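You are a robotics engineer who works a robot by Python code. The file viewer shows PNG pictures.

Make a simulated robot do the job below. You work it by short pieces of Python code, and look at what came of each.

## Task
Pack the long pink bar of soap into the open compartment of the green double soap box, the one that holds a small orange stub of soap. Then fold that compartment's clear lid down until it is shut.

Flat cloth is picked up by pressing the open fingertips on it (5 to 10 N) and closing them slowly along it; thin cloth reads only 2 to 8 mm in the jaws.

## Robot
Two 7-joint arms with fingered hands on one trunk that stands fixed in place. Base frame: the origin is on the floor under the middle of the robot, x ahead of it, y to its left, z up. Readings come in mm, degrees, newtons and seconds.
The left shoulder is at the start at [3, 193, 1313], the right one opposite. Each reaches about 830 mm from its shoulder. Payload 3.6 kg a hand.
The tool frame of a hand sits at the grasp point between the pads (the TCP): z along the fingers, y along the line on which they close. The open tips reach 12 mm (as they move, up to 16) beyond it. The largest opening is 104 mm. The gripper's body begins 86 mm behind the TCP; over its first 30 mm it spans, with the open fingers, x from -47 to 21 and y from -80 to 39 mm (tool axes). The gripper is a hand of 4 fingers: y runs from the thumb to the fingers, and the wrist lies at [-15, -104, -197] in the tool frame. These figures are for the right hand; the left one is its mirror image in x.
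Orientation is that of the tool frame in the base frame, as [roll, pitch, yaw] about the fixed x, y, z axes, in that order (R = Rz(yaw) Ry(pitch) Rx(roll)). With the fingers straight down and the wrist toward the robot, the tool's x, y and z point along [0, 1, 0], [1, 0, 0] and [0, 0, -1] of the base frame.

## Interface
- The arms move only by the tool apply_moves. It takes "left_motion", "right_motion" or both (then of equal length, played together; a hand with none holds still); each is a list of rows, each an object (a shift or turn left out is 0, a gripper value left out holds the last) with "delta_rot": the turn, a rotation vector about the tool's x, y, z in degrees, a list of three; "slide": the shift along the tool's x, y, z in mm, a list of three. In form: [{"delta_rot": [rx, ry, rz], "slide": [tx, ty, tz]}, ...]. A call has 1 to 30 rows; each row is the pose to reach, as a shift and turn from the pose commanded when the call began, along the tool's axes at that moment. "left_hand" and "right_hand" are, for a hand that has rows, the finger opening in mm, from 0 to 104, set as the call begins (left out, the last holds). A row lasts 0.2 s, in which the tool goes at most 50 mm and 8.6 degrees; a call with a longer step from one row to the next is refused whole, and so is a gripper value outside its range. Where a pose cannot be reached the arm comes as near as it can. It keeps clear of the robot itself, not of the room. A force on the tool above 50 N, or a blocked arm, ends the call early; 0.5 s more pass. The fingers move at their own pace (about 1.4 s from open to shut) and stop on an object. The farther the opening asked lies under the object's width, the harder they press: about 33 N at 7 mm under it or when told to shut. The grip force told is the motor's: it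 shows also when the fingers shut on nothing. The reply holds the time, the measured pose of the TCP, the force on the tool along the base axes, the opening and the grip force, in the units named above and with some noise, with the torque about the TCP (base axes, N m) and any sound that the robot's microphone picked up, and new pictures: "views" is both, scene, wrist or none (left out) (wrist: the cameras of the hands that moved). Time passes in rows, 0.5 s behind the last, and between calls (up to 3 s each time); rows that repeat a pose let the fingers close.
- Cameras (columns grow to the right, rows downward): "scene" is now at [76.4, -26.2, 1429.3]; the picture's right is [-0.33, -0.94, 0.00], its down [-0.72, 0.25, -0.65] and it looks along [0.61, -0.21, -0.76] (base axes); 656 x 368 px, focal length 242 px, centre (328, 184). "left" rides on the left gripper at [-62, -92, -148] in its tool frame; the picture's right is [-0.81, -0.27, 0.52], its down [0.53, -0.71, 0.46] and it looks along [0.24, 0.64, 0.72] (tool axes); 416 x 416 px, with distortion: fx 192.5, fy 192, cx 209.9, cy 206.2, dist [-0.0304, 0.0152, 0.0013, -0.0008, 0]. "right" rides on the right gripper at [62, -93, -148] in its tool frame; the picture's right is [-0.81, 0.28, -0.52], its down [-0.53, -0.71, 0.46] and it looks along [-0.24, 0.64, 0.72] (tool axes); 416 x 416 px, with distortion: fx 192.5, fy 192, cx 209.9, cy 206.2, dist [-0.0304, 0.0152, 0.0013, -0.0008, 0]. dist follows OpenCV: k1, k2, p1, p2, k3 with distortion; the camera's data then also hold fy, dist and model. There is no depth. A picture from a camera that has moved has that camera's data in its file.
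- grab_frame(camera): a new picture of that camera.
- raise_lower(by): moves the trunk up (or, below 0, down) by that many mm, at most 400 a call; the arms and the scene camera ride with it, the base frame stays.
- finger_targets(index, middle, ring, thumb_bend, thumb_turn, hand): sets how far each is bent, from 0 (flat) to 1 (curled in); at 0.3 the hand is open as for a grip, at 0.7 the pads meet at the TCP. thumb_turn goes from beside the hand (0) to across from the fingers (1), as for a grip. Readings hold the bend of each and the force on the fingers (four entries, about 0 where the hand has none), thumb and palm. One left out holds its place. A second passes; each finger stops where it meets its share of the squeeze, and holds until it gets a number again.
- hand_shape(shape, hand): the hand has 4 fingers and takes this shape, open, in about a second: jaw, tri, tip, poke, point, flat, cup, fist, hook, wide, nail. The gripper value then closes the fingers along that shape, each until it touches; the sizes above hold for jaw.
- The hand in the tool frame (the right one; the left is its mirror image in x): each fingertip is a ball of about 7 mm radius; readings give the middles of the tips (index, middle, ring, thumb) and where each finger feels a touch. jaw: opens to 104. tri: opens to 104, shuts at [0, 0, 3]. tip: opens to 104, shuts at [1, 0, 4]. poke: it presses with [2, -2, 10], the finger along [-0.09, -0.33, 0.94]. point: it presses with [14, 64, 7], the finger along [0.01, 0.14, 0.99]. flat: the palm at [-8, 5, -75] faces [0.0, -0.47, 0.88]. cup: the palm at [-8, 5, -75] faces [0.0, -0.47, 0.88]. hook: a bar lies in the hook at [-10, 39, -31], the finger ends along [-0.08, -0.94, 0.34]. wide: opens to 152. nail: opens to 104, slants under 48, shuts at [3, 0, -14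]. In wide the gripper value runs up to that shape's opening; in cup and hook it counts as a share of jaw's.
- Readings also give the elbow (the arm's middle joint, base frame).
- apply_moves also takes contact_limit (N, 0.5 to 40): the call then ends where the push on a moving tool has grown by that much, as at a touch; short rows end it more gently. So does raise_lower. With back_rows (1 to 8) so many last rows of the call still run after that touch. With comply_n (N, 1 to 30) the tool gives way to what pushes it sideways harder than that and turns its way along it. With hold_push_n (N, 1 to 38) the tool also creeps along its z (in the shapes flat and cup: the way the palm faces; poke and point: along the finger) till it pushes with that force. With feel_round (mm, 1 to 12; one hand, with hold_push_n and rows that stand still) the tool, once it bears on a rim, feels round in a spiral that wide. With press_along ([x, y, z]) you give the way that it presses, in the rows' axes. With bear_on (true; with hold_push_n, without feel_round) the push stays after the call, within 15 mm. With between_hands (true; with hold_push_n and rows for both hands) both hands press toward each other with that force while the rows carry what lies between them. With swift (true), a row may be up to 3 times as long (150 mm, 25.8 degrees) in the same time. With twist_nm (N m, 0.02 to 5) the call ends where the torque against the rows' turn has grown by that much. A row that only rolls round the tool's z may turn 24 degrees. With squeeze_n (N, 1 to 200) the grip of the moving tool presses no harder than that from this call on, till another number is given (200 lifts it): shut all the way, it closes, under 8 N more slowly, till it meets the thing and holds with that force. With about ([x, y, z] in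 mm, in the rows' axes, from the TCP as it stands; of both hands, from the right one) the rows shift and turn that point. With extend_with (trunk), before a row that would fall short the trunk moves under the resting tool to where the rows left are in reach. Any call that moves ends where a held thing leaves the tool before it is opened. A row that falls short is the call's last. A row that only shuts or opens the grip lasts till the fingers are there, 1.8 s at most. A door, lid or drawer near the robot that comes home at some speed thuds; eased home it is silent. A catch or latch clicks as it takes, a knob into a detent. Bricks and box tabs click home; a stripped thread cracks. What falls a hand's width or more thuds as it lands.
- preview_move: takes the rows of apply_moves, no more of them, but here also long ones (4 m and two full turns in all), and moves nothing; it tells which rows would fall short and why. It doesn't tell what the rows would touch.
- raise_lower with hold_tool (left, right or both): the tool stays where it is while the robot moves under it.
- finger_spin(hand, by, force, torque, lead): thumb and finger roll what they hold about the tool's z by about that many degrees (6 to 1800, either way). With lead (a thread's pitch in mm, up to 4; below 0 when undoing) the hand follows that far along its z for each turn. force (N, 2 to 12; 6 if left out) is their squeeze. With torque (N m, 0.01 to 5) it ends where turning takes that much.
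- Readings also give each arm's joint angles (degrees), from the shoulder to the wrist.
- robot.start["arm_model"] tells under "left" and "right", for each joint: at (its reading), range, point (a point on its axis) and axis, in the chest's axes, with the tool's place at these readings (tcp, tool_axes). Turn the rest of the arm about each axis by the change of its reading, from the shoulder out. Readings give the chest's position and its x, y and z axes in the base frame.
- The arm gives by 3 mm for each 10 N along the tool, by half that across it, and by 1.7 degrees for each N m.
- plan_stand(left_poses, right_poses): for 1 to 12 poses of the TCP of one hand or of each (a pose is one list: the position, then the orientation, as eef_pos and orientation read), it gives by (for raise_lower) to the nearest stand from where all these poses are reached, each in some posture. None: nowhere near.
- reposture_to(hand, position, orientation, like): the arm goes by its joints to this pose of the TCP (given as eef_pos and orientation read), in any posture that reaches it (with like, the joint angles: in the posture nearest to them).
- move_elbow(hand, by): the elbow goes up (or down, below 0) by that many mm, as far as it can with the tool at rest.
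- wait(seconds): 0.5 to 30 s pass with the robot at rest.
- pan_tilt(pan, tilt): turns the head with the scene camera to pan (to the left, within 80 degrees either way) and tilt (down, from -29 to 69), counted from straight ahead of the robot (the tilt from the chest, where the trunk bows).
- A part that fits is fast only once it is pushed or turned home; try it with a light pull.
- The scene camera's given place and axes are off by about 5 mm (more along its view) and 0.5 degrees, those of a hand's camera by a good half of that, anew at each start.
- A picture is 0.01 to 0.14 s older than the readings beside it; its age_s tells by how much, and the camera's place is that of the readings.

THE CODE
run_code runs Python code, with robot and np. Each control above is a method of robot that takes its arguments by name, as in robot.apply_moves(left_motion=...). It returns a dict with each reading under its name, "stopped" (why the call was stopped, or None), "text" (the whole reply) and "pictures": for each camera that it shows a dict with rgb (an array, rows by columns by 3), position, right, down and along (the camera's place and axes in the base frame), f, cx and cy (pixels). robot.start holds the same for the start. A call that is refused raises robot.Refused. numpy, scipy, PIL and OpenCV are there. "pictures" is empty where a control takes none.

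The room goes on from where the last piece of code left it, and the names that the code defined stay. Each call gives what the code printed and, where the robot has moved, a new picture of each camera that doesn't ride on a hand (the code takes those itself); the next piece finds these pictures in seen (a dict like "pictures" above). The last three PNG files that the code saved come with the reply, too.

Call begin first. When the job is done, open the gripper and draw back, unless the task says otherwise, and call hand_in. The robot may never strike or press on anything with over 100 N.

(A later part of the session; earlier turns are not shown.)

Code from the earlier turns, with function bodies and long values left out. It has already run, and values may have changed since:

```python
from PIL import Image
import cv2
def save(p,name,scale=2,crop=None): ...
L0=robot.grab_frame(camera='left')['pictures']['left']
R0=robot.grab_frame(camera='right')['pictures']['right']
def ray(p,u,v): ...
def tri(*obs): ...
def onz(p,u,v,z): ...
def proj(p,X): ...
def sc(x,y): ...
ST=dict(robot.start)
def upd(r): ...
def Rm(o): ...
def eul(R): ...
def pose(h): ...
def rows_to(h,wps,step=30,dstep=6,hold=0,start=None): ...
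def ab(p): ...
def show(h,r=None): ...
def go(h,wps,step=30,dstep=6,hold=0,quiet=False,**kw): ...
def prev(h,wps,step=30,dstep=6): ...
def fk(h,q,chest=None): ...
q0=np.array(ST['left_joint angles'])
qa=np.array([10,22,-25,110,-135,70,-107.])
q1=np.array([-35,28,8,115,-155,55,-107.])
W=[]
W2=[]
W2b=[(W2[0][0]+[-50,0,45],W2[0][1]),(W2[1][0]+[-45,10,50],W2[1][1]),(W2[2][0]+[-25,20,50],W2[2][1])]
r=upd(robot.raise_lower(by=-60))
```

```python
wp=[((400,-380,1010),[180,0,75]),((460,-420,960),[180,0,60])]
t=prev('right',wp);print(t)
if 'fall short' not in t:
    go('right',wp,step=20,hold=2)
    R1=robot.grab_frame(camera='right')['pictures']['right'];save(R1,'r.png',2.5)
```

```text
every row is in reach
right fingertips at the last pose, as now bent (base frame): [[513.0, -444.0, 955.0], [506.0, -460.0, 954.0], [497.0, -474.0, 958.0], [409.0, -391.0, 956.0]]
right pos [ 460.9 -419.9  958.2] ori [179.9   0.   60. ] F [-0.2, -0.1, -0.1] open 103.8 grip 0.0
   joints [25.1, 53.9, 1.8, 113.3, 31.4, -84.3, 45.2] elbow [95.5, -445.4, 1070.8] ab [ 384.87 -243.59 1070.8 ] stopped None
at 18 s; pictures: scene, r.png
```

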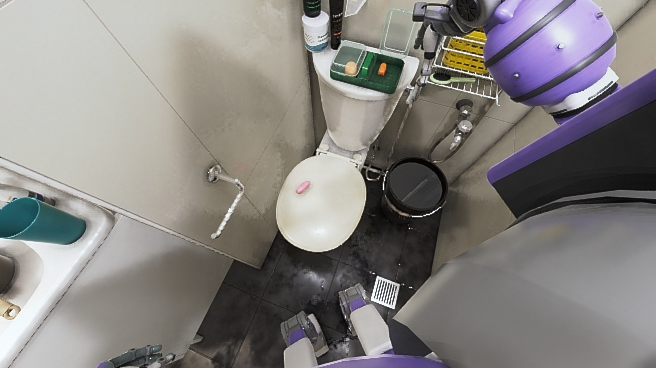

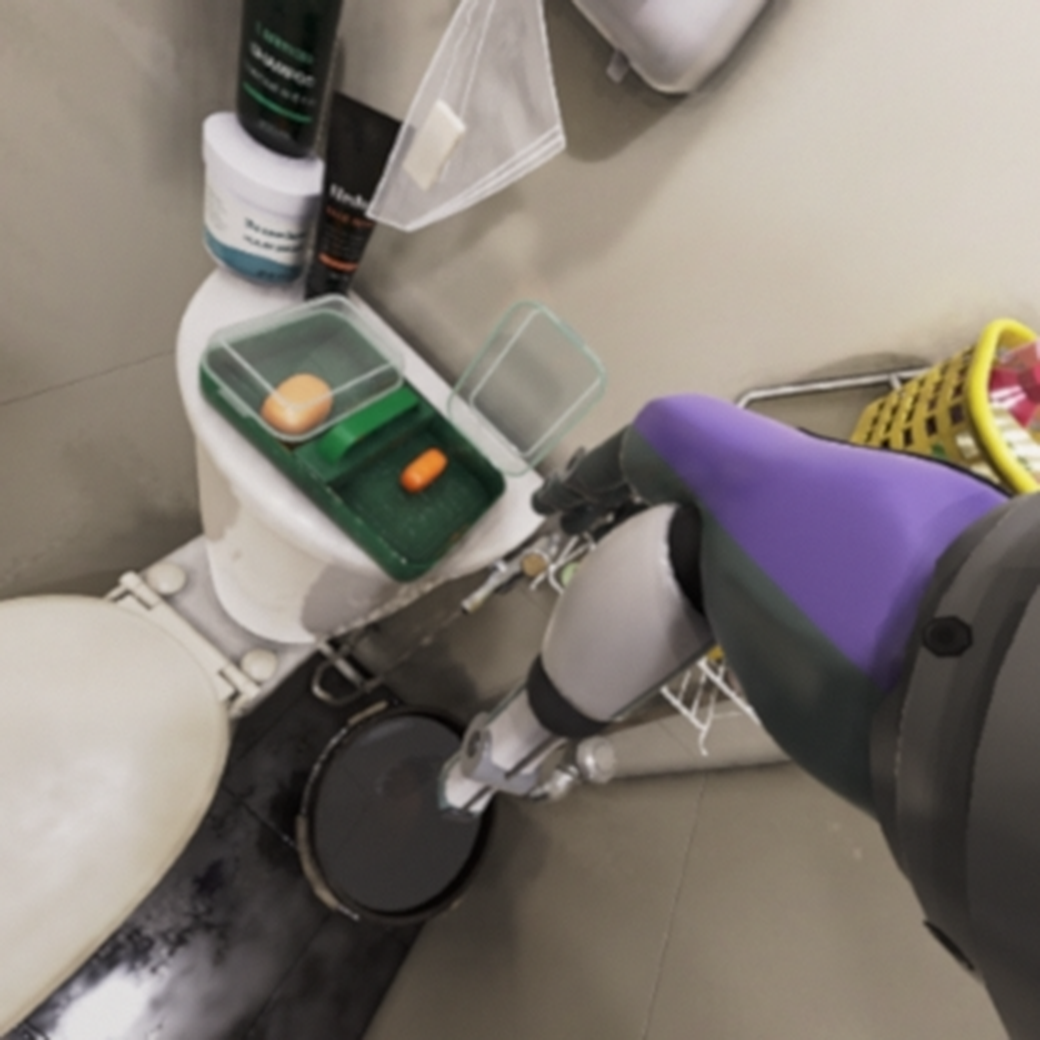

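```python
def grab(cam,n=3):
    ps=[robot.grab_frame(camera=cam)['pictures'][cam] for i in range(n)]
    p=dict(ps[-1]);p['rgb']=np.mean([q['rgb'].astype(float) for q in ps],0).round().astype(np.uint8)
    for k in('position','right','down','along'): p[k]=np.mean([q[k] for q in ps],0)
    return p
R1=grab('right')
wp=[((470,-430,880),[180,0,55])]
t=prev('right',wp);print(t)
if 'fall short' not in t:
    go('right',wp,step=20,hold=2)
    R2=grab('right');save(R2,'r2.png',5,(60,70,260,270))
wp=[((470,-410,920),[180,0,55]),((560,-400,920),[180,0,75])]
t=prev('right',wp);print(t)
save(R1,'r1.png',5,(60,70,260,270))
```

```text
every row is in reach
right fingertips at the last pose, as now bent (base frame): [[520.0, -459.0, 877.0], [511.0, -473.0, 876.0], [501.0, -487.0, 880.0], [421.0, -397.0, 878.0]]
right pos [ 468.4 -430.9  879.8] ori [-179.8   -0.1   55. ] F [0.3, -0.3, 0.0] open 103.8 grip 0.0
   joints [23.2, 47.7, -2.5, 103.8, 22.1, -75.5, 47.8] elbow [89.3, -424.7, 1039.2] ab [ 365.75 -233.53 1039.2 ] stopped None
every row is in reach
right fingertips at the last pose, as now bent (base frame): [[618.0, -409.0, 917.0], [615.0, -426.0, 916.0], [611.0, -442.0, 920.0], [504.0, -384.0, 918.0]]
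at 19 s; pictures: scene, r2.png, r1.png
```

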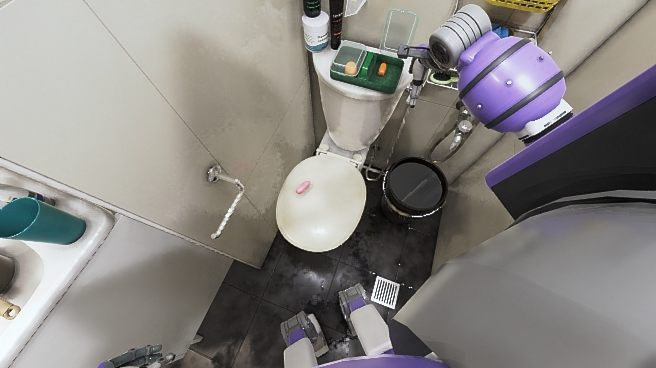

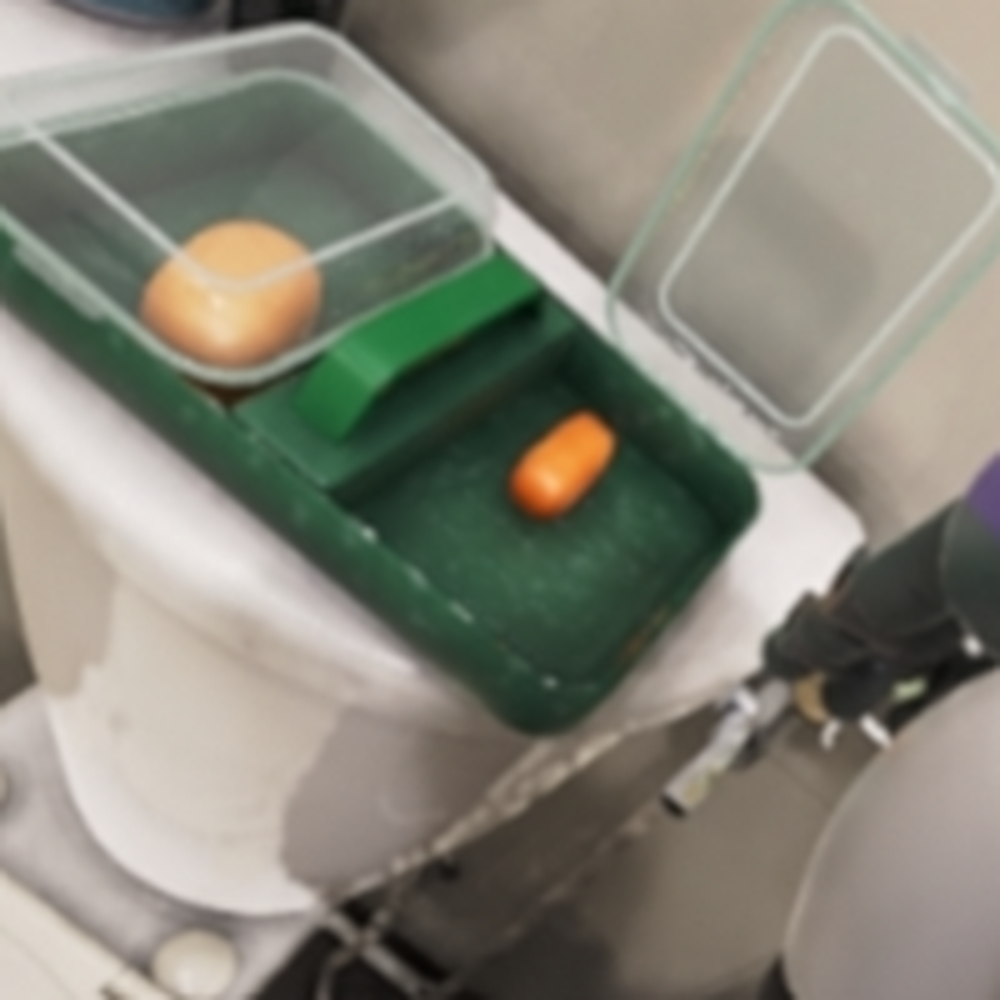

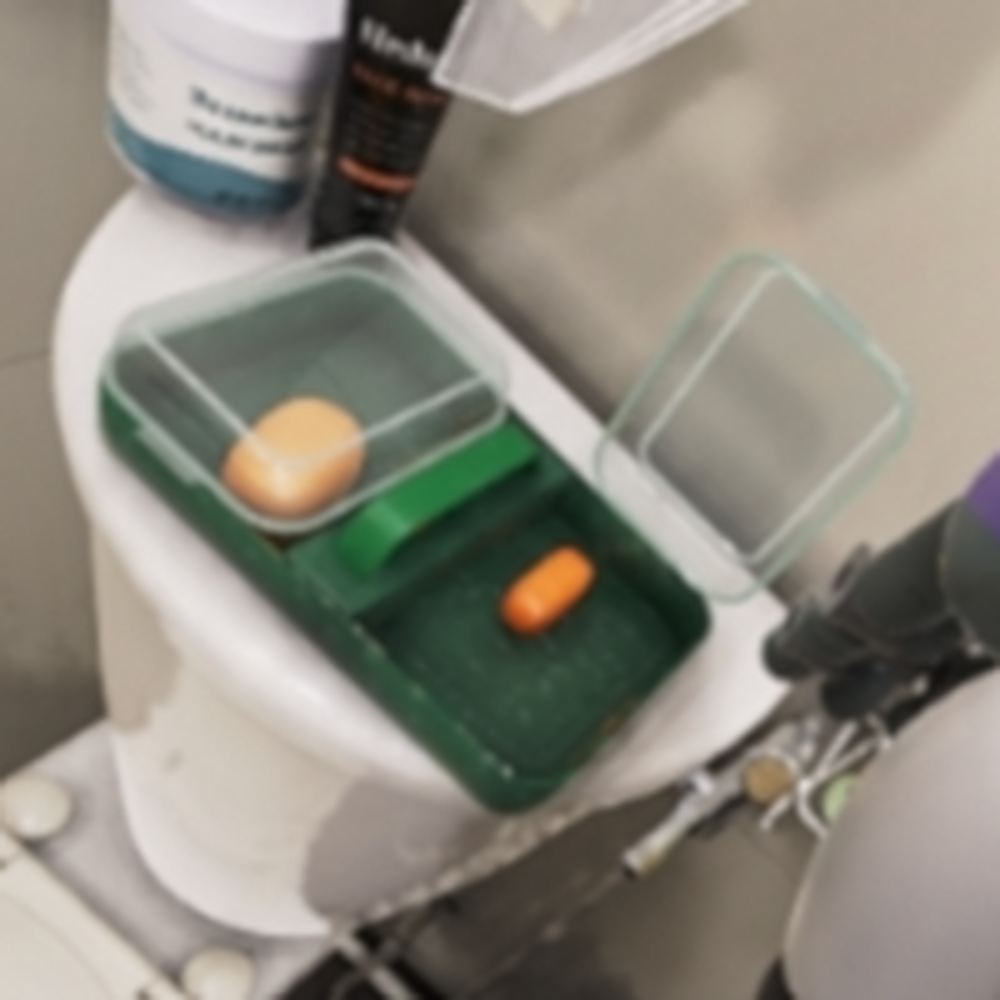

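```python
def c5(p,x,y,ox=60,oy=70,s=5): return (p,ox+(x+.5)/s-.5,oy+(y+.5)/s-.5)
pts={'stub':((547,590),(563,465)),'egg':((295,457),(233,293)),'FR glint':((507,771),(550,683)),
'div front R':((350,612),(330,487)),'div front L':((285,553),(232,408)),'div back R':((572,478),(575,325)),
'BR':((706,615),(755,495)),'handle frontR':((365,573),(338,437)),
'lid inner BL':((643,447),(662,297)),'lid inner BR':((752,563),(797,426)),'lid inner TL':((775,268),(840,30)),
'lid outer BR':((735,600),(785,470)),'lid outer BL':((598,465),(610,320)),'shut top FR':((283,467),(228,290)),'shut rim FR':((280,527),(230,380)),'shut top BL':((375,243),(308,28))}
for k,(a,b) in pts.items():
    X,e=tri(c5(R1,*a),c5(R2,*b));print(k,X,ab(X),e)
save(R2,'r2.png',2.5)
```

```text
stub [ 630.82 -456.63  796.29] [767.61 130.77 796.29] [0.41 0.41]
egg [ 657.6  -357.44  814.16] [715.53 219.32 814.16] [0.58 0.58]
FR glint [ 540.16 -429.11  814.42] [684.49  85.3  814.42] [0.87 0.87]
div front R [ 598.15 -378.58  810.67] [689.01 162.08 810.67] [0.37 0.37]
div front L [ 612.56 -355.63  818.8 ] [682.71 188.42 818.8 ] [0.38 0.38]
div back R [ 678.32 -463.5   813.69] [805.76 159.87 813.69] [1.71 1.71]
BR [ 625.32 -527.31  803.97] [814.22  77.36 803.97] [0.34 0.34]
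handle frontR [ 614.38 -382.2   811.9 ] [702.96 171.13 811.9 ] [0.49 0.49]
lid inner BL [ 704.99 -501.59  814.55] [851.63 152.25 814.55] [0.07 0.07]
lid inner BR [ 650.22 -547.32  816.67] [845.94  81.14 816.67] [1.29 1.29]
lid inner TL [ 696.57 -499.81  927.47] [844.47 147.48 927.47] [0.62 0.62]
lid outer BR [ 628.88 -535.62  814.99] [822.65  74.09 814.99] [0.78 0.78]
lid outer BL [ 697.36 -483.12  804.26] [833.1  159.73 804.26] [0.06 0.06]
shut top FR [ 632.04 -352.08  838.48] [693.81 204.82 838.48] [0.51 0.51]
shut rim FR [ 626.85 -355.19  813.18] [692.4  198.94 813.18] [0.48 0.48]
shut top BL [ 756.34 -378.4   835.48] [799.62 275.15 835.48] [1.3 1.3]
at 19 s; pictures: r2.png
```

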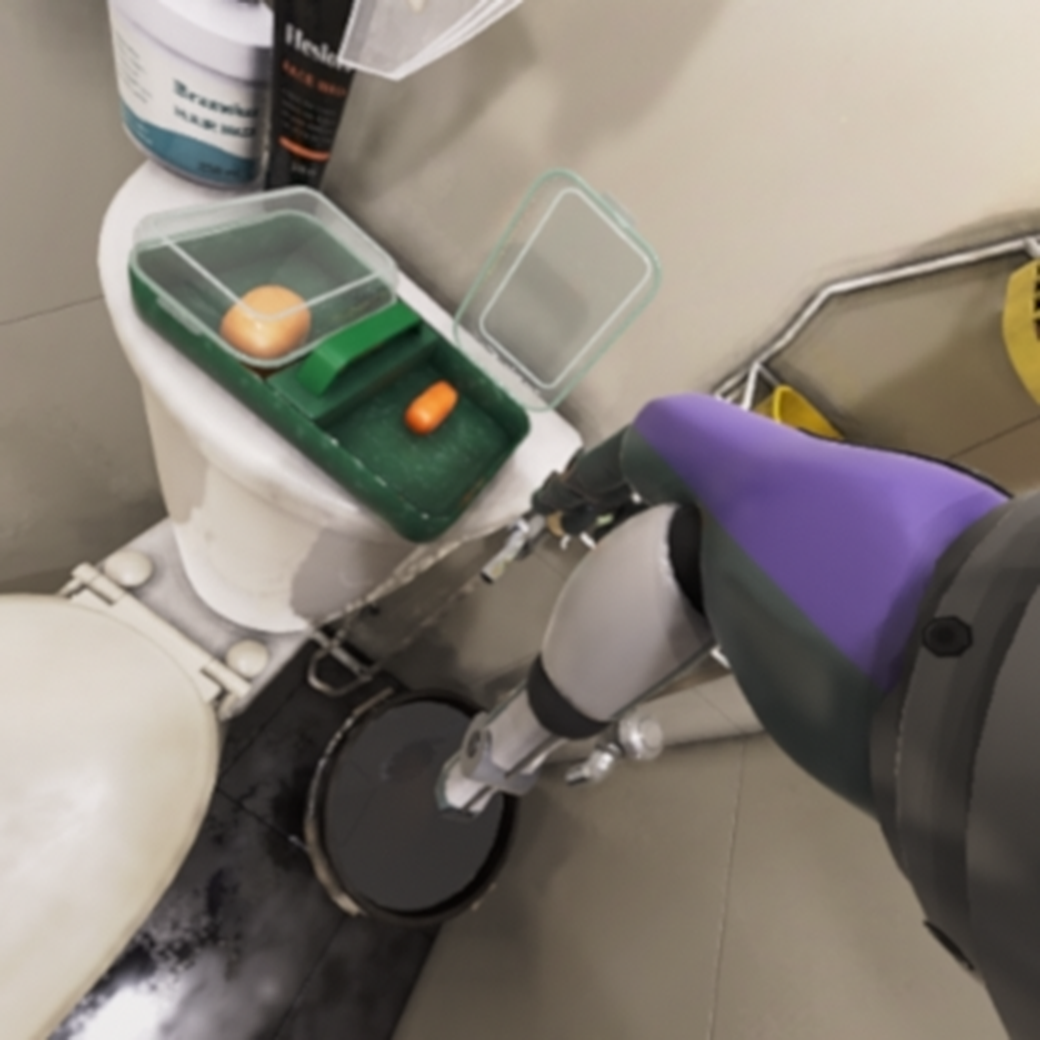

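```python
wp=[((500,-470,890),[180,0,75]),((530,-480,890),[180,0,95])]
t=prev('right',wp);print(t)
if 'fall short' not in t:
    go('right',wp,step=20,hold=2,contact_limit=8)
    R3=grab('right');save(R3,'r3.png',2.5)
ea=np.array([0.70,-0.714,0]);ea/=np.linalg.norm(ea);eb=np.array([-ea[1],ea[0],0]);ez=np.array([0,0,1.])
def ab(p): p=np.array(p,float);return np.array([p@ea,p@eb,p[2]])
def xyz(a,b,z): return a*ea+b*eb+z*ez
def rect(p,z,a0=660,a1=860,b0=50,b1=250,s=4,grid=20):
    A,B=np.meshgrid(np.arange(a1,a0,-1/s),np.arange(b1,b0,-1/s),indexing='ij')
    X=A[...,None]*ea+B[...,None]*eb+z*ez
    uv=proj(p,X.reshape(-1,3)).reshape(A.shape+(2,)).astype(np.float32)
    im=cv2.remap(p['rgb'],uv[...,0],uv[...,1],cv2.INTER_CUBIC).copy()
    im=(255*(im/255.)**0.7).astype(np.uint8)
    for a in range(int(np.ceil(a0/grid)*grid),a1,grid):
        y=int((a1-a)*s);cv2.putText(im,str(a),(0,y),0,0.4,(255,255,0),1)
        for b in range(int(np.ceil(b0/grid)*grid),b1,grid): cv2.circle(im,(int((b1-b)*s),y),1,(255,255,0),-1)
    for b in range(int(np.ceil(b0/grid)*grid),b1,grid): cv2.putText(im,str(b),(int((b1-b)*s)-10,12),0,0.4,(255,255,0),1)
    return im
Image.fromarray(np.hstack([rect(p,814,b1=210,s=3.5) for p in (R1,R2,R3)])).save('rect.png')
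```

```text
every row is in reach
right fingertips at the last pose, as now bent (base frame): [[588.0, -469.0, 887.0], [591.0, -486.0, 886.0], [592.0, -502.0, 890.0], [472.0, -485.0, 888.0]]
right pos [ 530.5 -478.3  890.5] ori [179.7   0.2  95.2] F [0.2, 0.4, 0.0] open 103.8 grip 0.1
   joints [41.6, 53.8, -10.7, 72.8, 62.8, -57.1, -15.3] elbow [144.2, -440.4, 1089.8] ab [ 415.39 -205.32 1089.8 ] stopped None
at 23 s; pictures: scene, r3.png, rect.png
```

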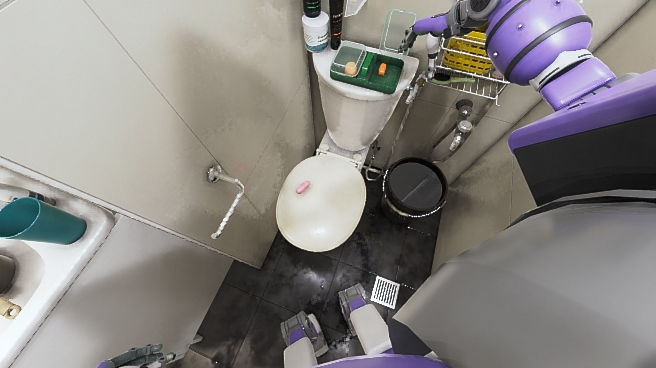

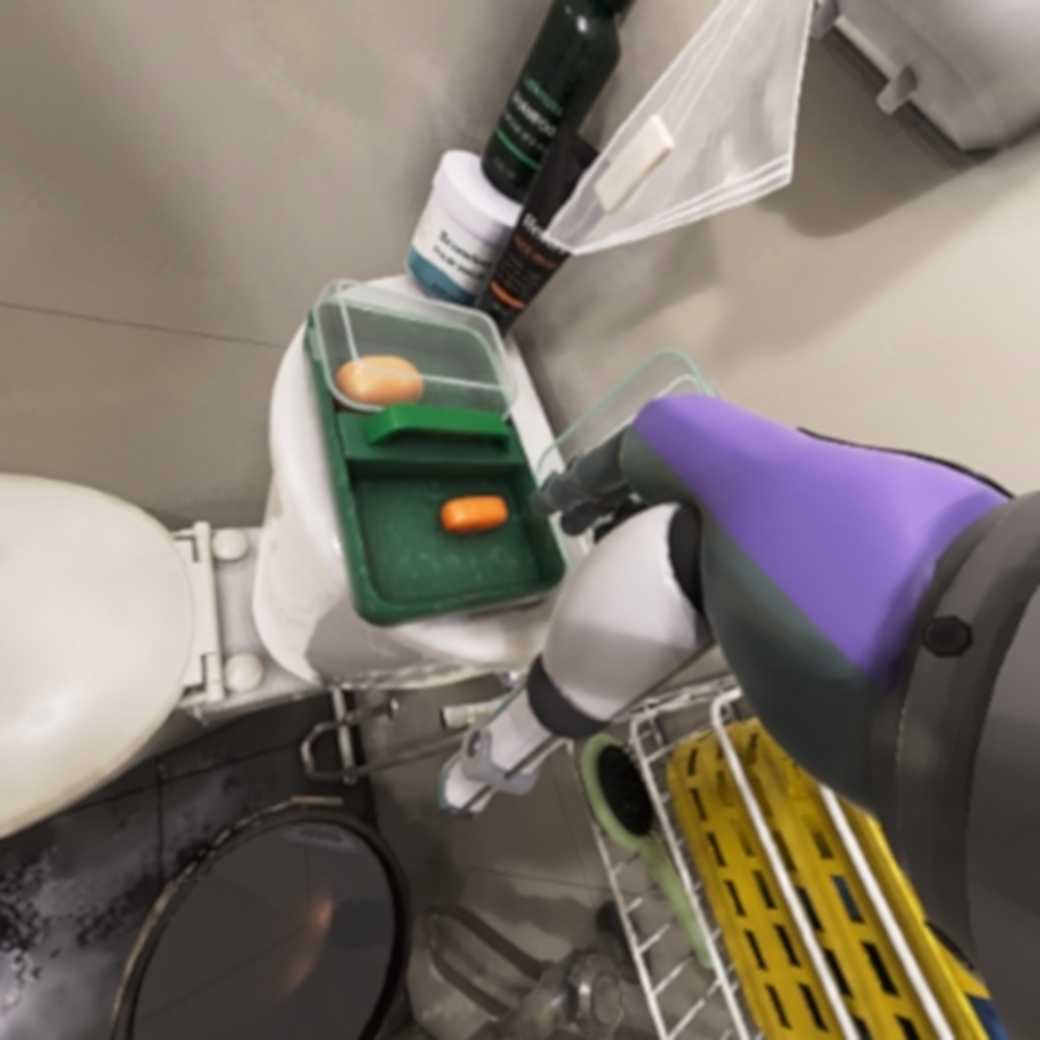

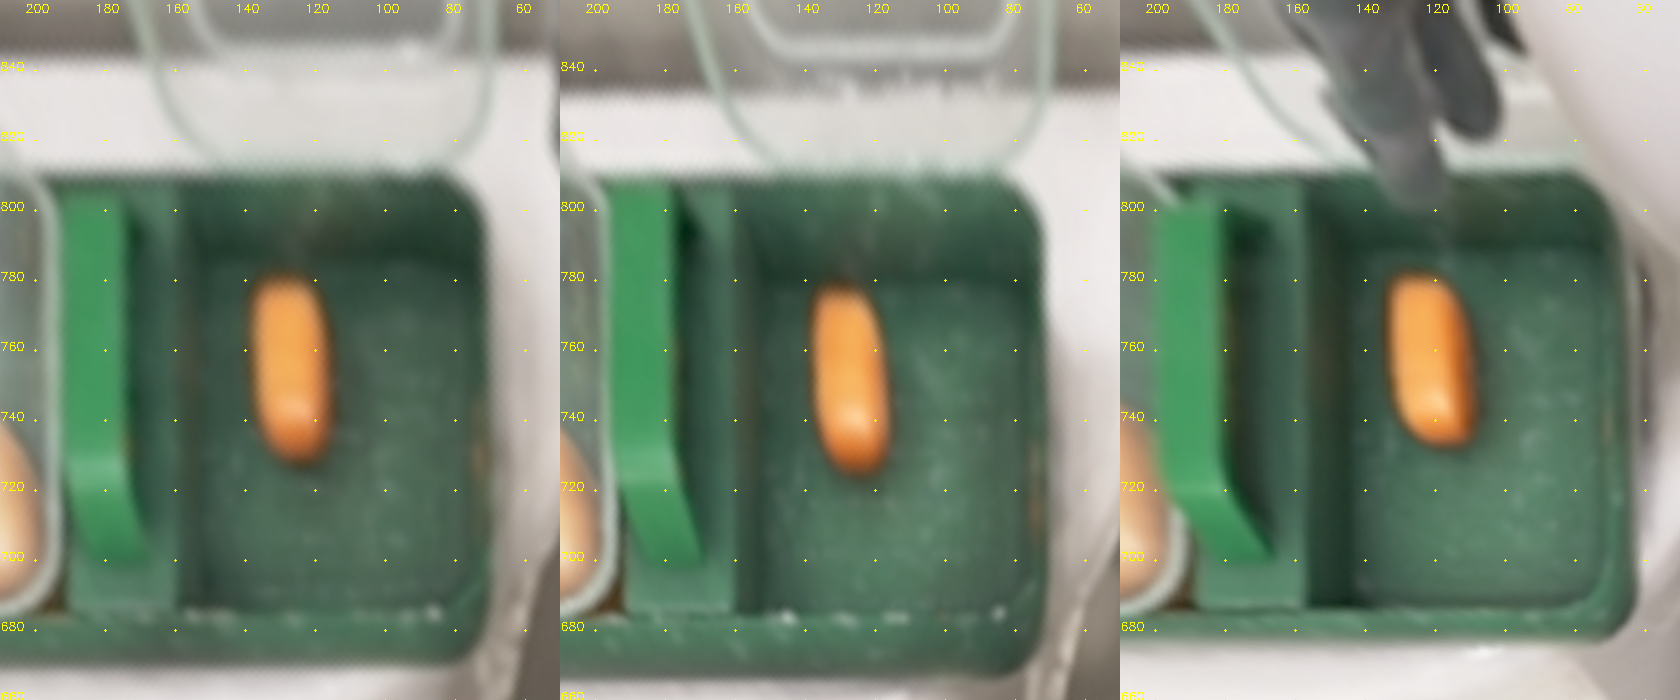

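```python
wp=[((460,-400,900),[180,0,95]),((460,-200,880),[180,0,105])]
t=prev('right',wp);print(t)
def trunk(by,**kw):
    r=upd(robot.raise_lower(by=by,**kw))
    print('chest',ST['chest position'],'pitch',np.degrees(np.arcsin(ST['chest axes'][2][0])).round(1),ST['trunk travel left (down, up)'],r['stopped'])
    show('left');show('right');return r
if 'fall short' not in t:
    go('right',wp,step=25)
    trunk(-80)
```

```text
every row is in reach
right fingertips at the last pose, as now bent (base frame): [[516.0, -181.0, 877.0], [521.0, -197.0, 876.0], [525.0, -213.0, 880.0], [404.0, -216.0, 879.0]]
right pos [ 461.8 -201.6  880. ] ori [-179.9    0.1  104.9] F [0.2, -0.3, -0.3] open 103.8 grip 0.1
   joints [31.3, 41.3, -23.2, 116.4, 31.7, -71.0, 20.9] elbow [122.4, -389.8, 1018.6] ab [ 364.03 -185.49 1018.6 ] stopped None
chest [52.9, 0.2, 1173.1] pitch 28.5 [-396.0, 140.0] None
left pos [157.3 314.1 686.5] ori [-150.8   17.5  155.7] F [-0.6, 1.4, 0.8] open 29.4 grip 0.0
   joints [-44.6, 42.4, 15.7, 128.8, -157.6, 39.3, -88.0] elbow [-136.7, 406.4, 1070.0] ab [-385.9  186.9 1070. ] stopped None
right pos [ 461.7 -201.2  802.2] ori [-179.4   -0.2  104.9] F [-0.5, -0.3, 0.3] open 103.8 grip 0.0
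   joints [35.6, 41.4, -18.9, 122.5, 31.4, -74.3, 21.1] elbow [127.5, -391.5, 928.9] ab [ 368.82 -183.03  928.9 ] stopped None
at 28 s; pictures: scene
```

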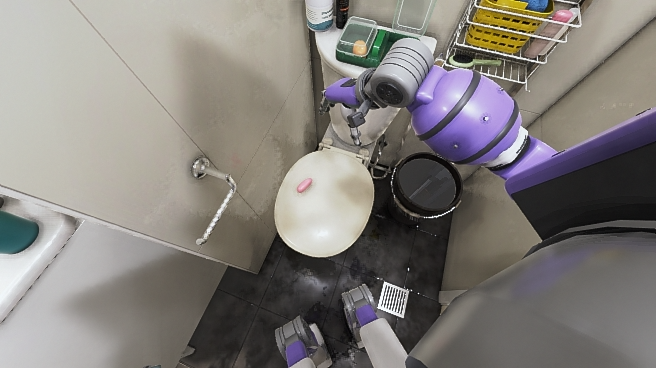

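```python
trunk(-100)
R4=grab('right')
trunk(-100)
R5=grab('right');save(R5,'r.png',2.5)
robot.pan_tilt(pan=-15,tilt=35)
```

```text
chest [70.2, -0.1, 1079.0] pitch 34.4 [-296.0, 240.0] None
left pos [158.  314.  585.1] ori [-151.    17.5  155.6] F [-0.2, 0.6, -0.5] open 29.4 grip 0.1
   joints [-39.5, 37.8, 16.6, 127.8, -155.9, 37.9, -94.2] elbow [-139.8, 392.7, 974.9] ab [-378.29  175.09  974.9 ] stopped None
right pos [ 461.5 -201.4  701.7] ori [-179.6   -0.1  104.8] F [0.0, 0.1, -0.5] open 103.8 grip 0.2
   joints [37.3, 41.1, -16.9, 125.0, 29.9, -74.0, 20.8] elbow [127.2, -391.3, 829.5] ab [ 368.47 -183.11  829.5 ] stopped None
chest [94.3, -0.9, 981.1] pitch 39.6 [-196.0, 340.0] None
left pos [159.1 313.6 485.5] ori [-150.5   17.6  155.7] F [0.8, -0.2, 0.4] open 29.4 grip 0.1
   joints [-37.4, 34.3, 18.0, 127.6, -153.8, 35.2, -99.3] elbow [-132.1, 378.5, 885.3] ab [-362.76  170.65  885.3 ] stopped None
right pos [ 461.4 -201.4  602.2] ori [-179.7    0.   104.9] F [0.3, 0.4, 0.4] open 103.8 grip 0.0
   joints [37.5, 41.3, -14.4, 129.3, 28.6, -74.2, 21.2] elbow [129.3, -394.5, 727.6] ab [ 372.22 -183.85  727.6 ] stopped None
at 33 s; pictures: scene, r.png
```

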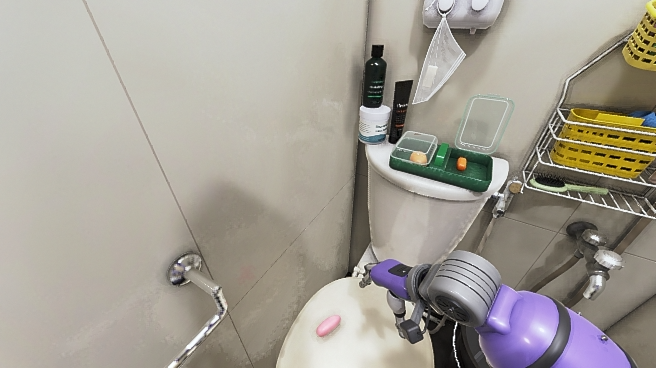

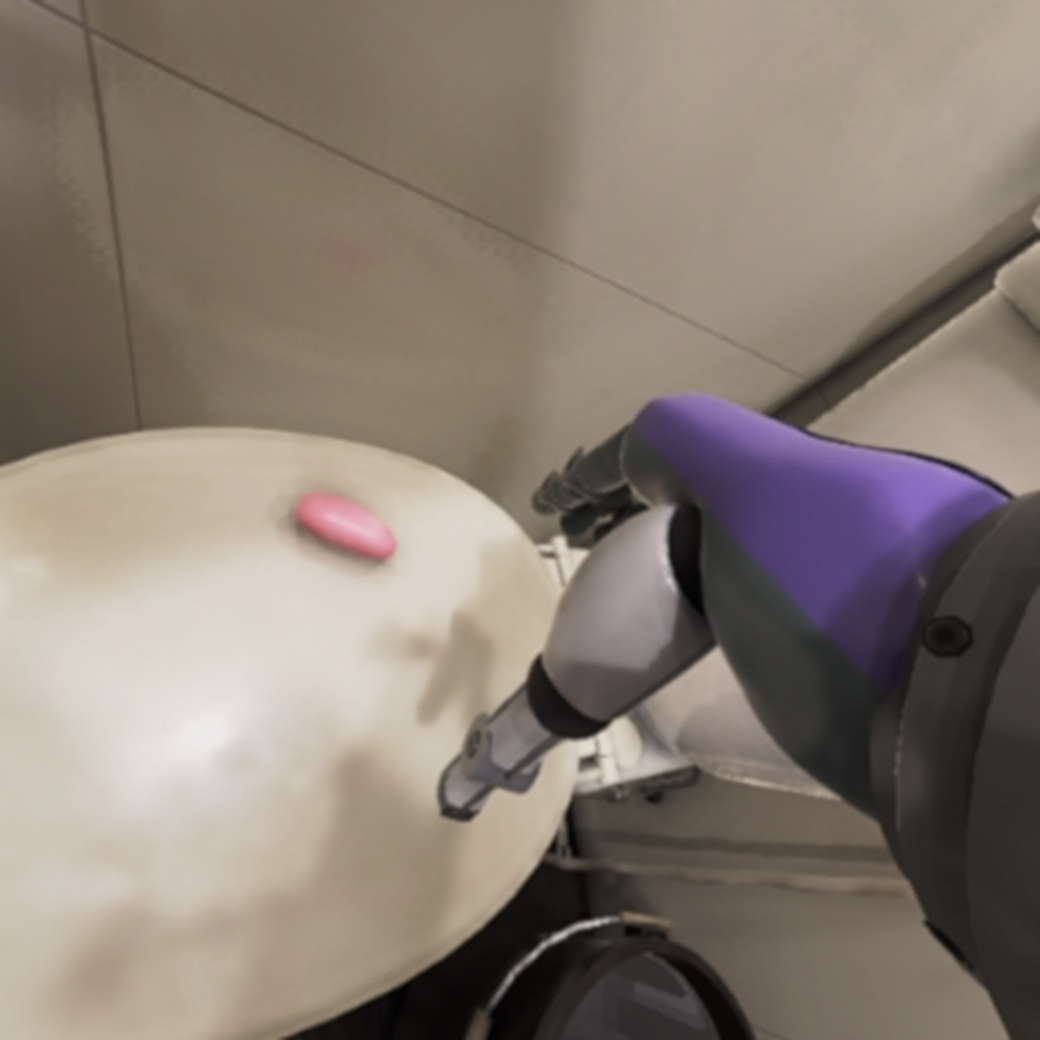

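```python
S5=grab('scene');save(S5,'s.png',6,(420,70,540,210))
go('right',[((490,-150,540),[180,0,111])],step=20,hold=2)
R6=grab('right');save(R6,'r.png',2.5)
go('right',[((560,-150,540),[180,0,111])],step=20,hold=2)
R7=grab('right');save(R7,'r2.png',2.5)
```

```text
right pos [ 488.3 -148.9  539.9] ori [179.8   0.  110.8] F [-0.3, -0.2, -1.0] open 103.8 grip 0.1
   joints [43.2, 32.7, -25.0, 115.9, 22.7, -66.2, 14.8] elbow [154.2, -352.7, 700.8] ab [ 359.8  -136.81  700.8 ] stopped None
right pos [ 561.7 -149.5  539.9] ori [-179.9   -0.1  111.1] F [-0.1, 0.1, 0.2] open 103.8 grip 0.0
   joints [55.8, 28.1, -27.0, 100.4, 27.5, -64.7, 8.7] elbow [213.0, -329.5, 701.8] ab [384.4  -78.58 701.8 ] stopped None
at 36 s; pictures: scene, s.png, r.png, r2.png
```

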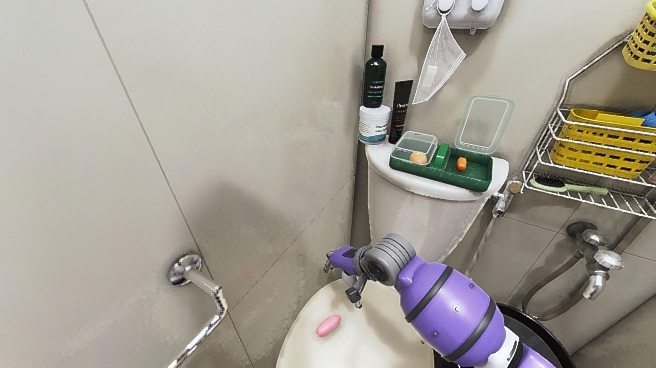

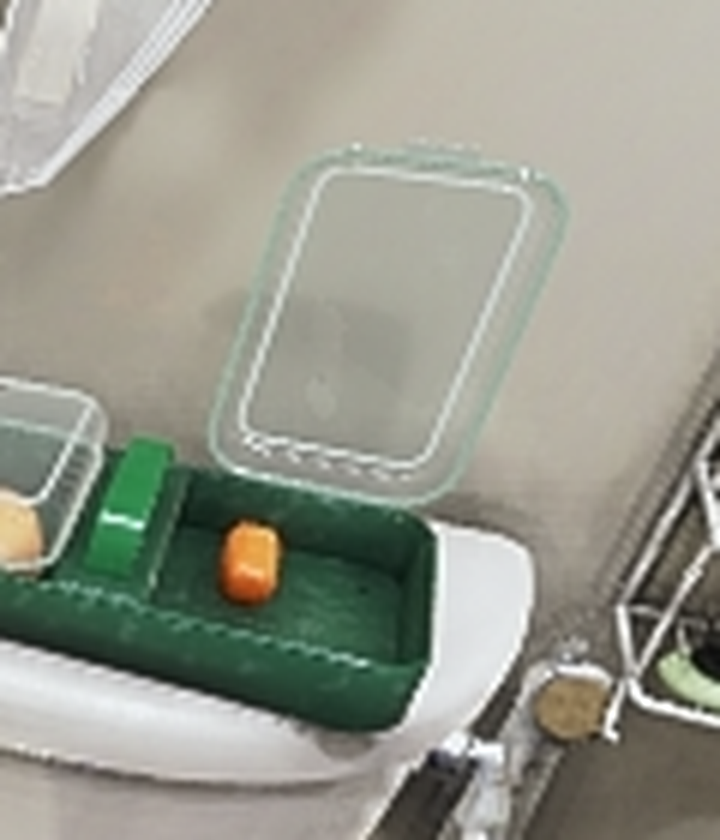

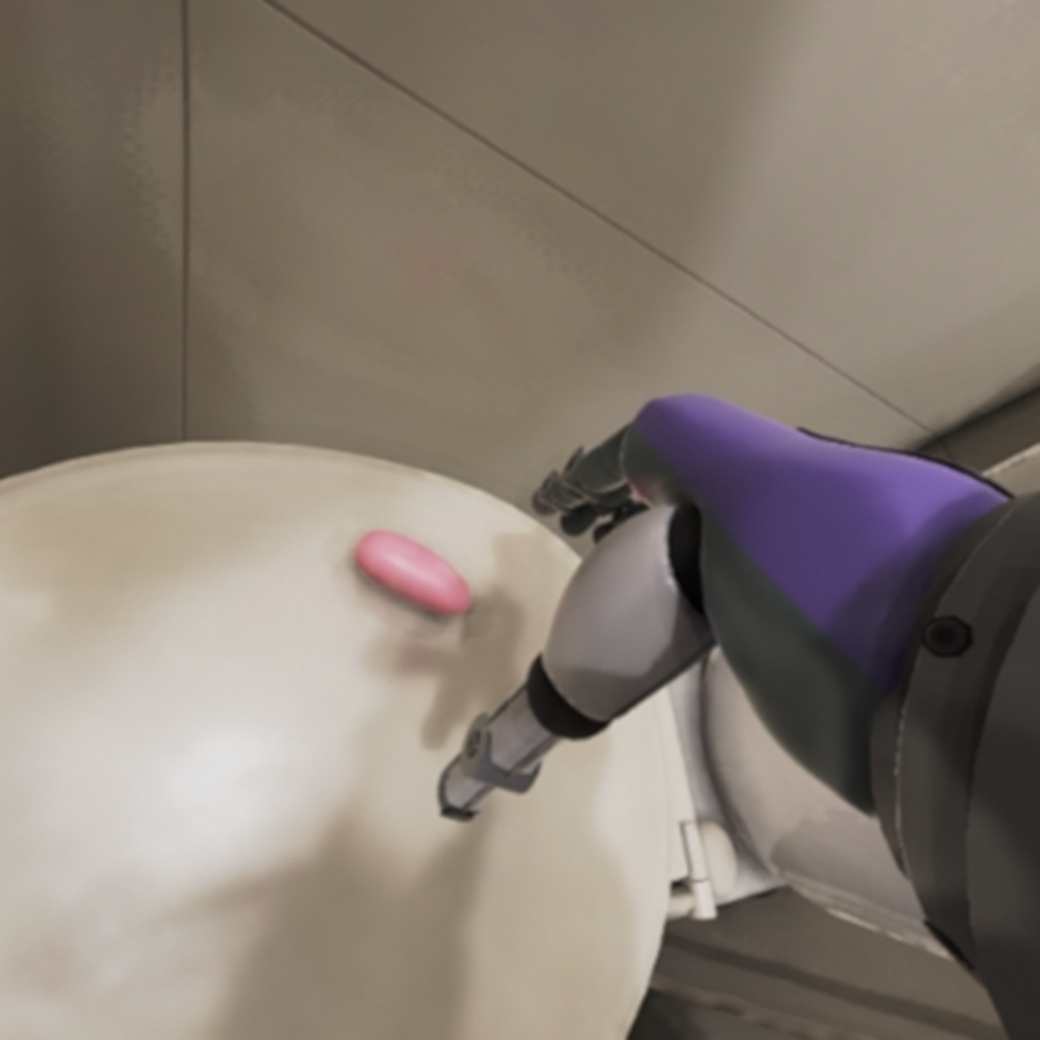

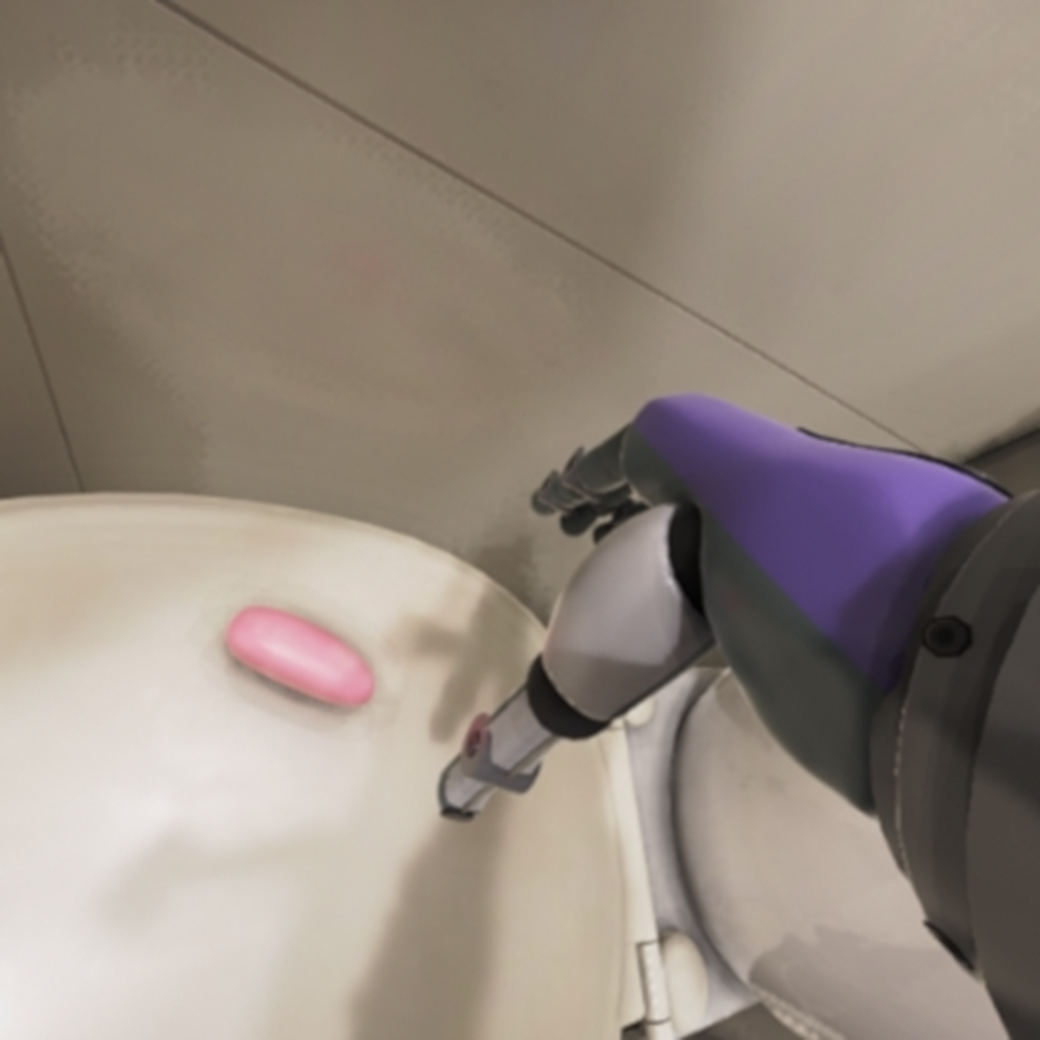

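```python
from scipy.optimize import least_squares
def pinkc(p,X,rad=45,frac=0.45):
    u,v=proj(p,X)[0];x0,y0=int(max(0,u-rad)),int(max(0,v-rad))
    im=p['rgb'][y0:y0+2*rad,x0:x0+2*rad].astype(np.float32)
    d=cv2.resize((im[...,0]-im[...,1])/(im[...,0]+20),None,fx=6,fy=6,interpolation=cv2.INTER_CUBIC)
    bg=np.median(d);fg=np.percentile(d[d>bg+0.1],60)
    m=(d>bg+frac*(fg-bg)).astype(np.uint8)
    cs,_=cv2.findContours(m,cv2.RETR_EXTERNAL,cv2.CHAIN_APPROX_NONE);c=max(cs,key=cv2.contourArea)[:,0]
    return (c+.5)/6-.5+[x0,y0]
th=np.linspace(0,2*np.pi,24,endpoint=False);DD=np.stack([np.cos(th),np.sin(th)],1)
U,V=np.meshgrid(np.linspace(-np.pi,np.pi,73),np.linspace(-np.pi/2,np.pi/2,25))
def sp(x,e): return np.sign(x)*np.abs(x)**e
def solid(x):
    L,Wd,H,e1,e2=x[5:10]
    P=np.stack([L/2*sp(np.cos(V),e1)*sp(np.cos(U),e2),Wd/2*sp(np.cos(V),e1)*sp(np.sin(U),e2),H/2*sp(np.sin(V),e1)],-1).reshape(-1,3)
    return P@Rm([0,x[4],x[3]]).T+x[:3]
def fitbar(views,x0,fix=()):
    cs=[pinkc(p,x0[:3]) for p in views];sup=[(c@DD.T).max(0) for c in cs]
    fr=[i for i in range(10) if i not in fix]
    def f(y):
        x=x0.copy();x[fr]=y;P=solid(x)
        return np.concatenate([(proj(p,P)@DD.T).max(0)-s for p,s in zip(views,sup)])
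    s=least_squares(f,x0[fr],diff_step=1e-4);x=x0.copy();x[fr]=s.x
    return x,np.sqrt((s.fun.reshape(len(views),-1)**2).mean(1))
x0=np.array([517,-107,448,111,0.1,75,30,20,0.7,0.7])
BAR,e=fitbar([R4,R5,R6,R7],x0);print(BAR,e)
print(fitbar([R0,R4,R5,R6,R7],x0))
print(fitbar([R0,R4,R5,R6,R7,L0,S5],x0))
```

```text
[ 516.77 -107.75  448.35  108.6     3.04   72.02   28.87   39.87    0.91    0.8 ] [1.05 0.48 0.53 0.62]
(array([ 516.48, -108.04,  448.52,  110.15,   -2.68,   71.65,   27.81,   34.6 ,    0.66,    0.83]), array([0.75, 1.03, 0.45, 0.57, 0.65]))
(array([ 518.18, -106.82,  445.75,  107.52,    5.52,   73.2 ,   31.13,   48.68,    1.22,    0.78]), array([0.85, 0.98, 0.52, 0.73, 0.75, 0.46, 1.93]))
at 36 s; pictures: none, as the robot has not moved
```

```python
def overlay(p,X,x=None,rad=40,s=6):
    u,v=proj(p,X)[0];x0,y0=int(u-rad),int(v-rad)
    im=np.array(Image.fromarray(p['rgb']).crop((x0,y0,x0+2*rad,y0+2*rad)).resize((2*rad*s,2*rad*s),Image.BICUBIC))
    c=pinkc(p,X);cv2.polylines(im,[((c-[x0,y0]+.5)*s).astype(np.int32)],True,(0,0,255),1)
    if x is not None:
        h=cv2.convexHull(((proj(p,solid(x))-[x0,y0]+.5)*s).astype(np.int32));cv2.polylines(im,[h],True,(0,160,0),1)
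    return im
Image.fromarray(np.vstack([np.hstack([overlay(p,BAR[:3],BAR) for p in ps]) for ps in ((R4,R5,R6),(R7,S5,L0))])).save('o.png')
```

```text
at 36 s; pictures: o.png
```

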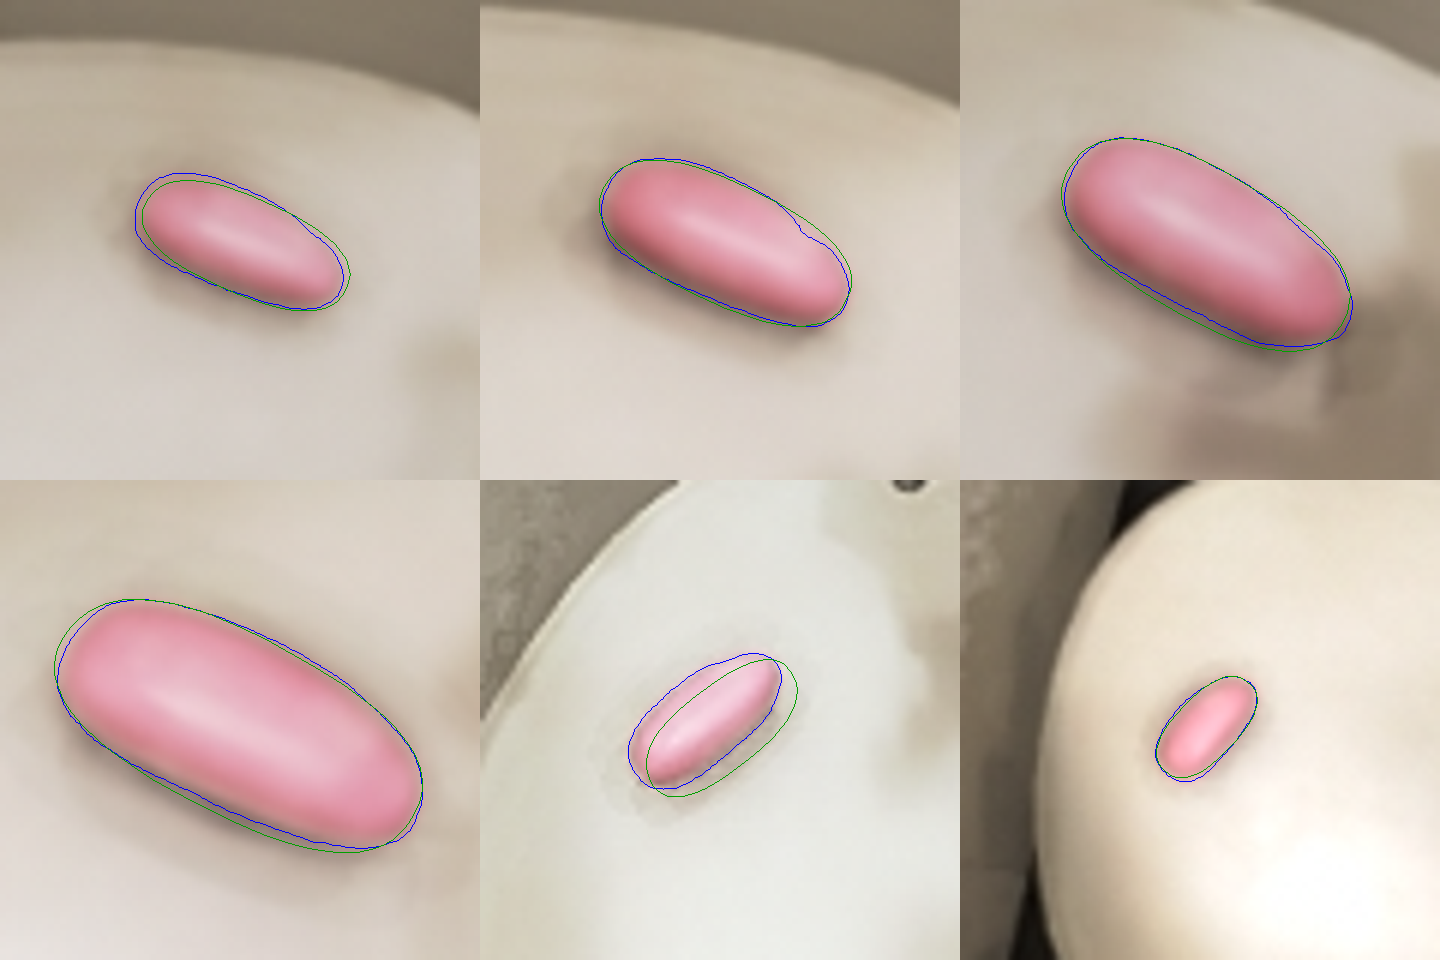

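```python
go('right',[((517,-108,520),[180,0,110])],step=20,hold=1)
r=upd(robot.hand_shape(shape='tri',hand='right'));print(r['right_fingertips'],r['right_bend'])
still=[{'slide':[0,0,0],'delta_rot':[0,0,0]}]
for o in (60,40,28):
    r=upd(robot.apply_moves(right_motion=still*5,right_hand=o));print(o,r['right_opening'],r['right_fingertips'],r['right_bend'])
p=grab('right');save(p,'r.png',2.5)
robot.pan_tilt(pan=-15,tilt=55)
p=grab('scene');save(p,'s.png',6,(270,130,430,290))
```

```text
right pos [ 516.  -107.4  519. ] ori [-179.9    0.   110.2] F [0.3, -0.1, 0.5] open 103.8 grip 0.2
   joints [48.5, 24.6, -29.7, 107.0, 17.0, -65.4, 15.3] elbow [178.1, -314.6, 683.6] ab [349.33 -93.07 683.6 ] stopped None
[[8.6, 58.5, 3.1], [-8.7, 58.4, 2.9], [-25.3, -7.4, -50.9], [-0.2, -59.2, 2.6]] [0.31, 0.3, 0.93, 0.3, 0.97]
60 58.3 [[9.0, 37.0, 4.1], [-7.7, 36.7, 3.3], [-25.1, -6.4, -54.9], [0.1, -38.4, 3.3]] [0.47, 0.47, 0.95, 0.48, 1.0]
40 39.6 [[7.7, 26.8, 5.1], [-8.9, 27.2, 4.6], [-25.1, -6.4, -54.9], [1.1, -28.9, 3.2]] [0.54, 0.55, 0.95, 0.54, 1.0]
28 25.7 [[7.8, 21.3, 4.3], [-8.4, 21.2, 4.0], [-25.1, -6.4, -54.9], [-0.3, -20.4, 2.7]] [0.59, 0.59, 0.95, 0.61, 1.0]
at 45 s; pictures: scene, r.png, s.png
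```

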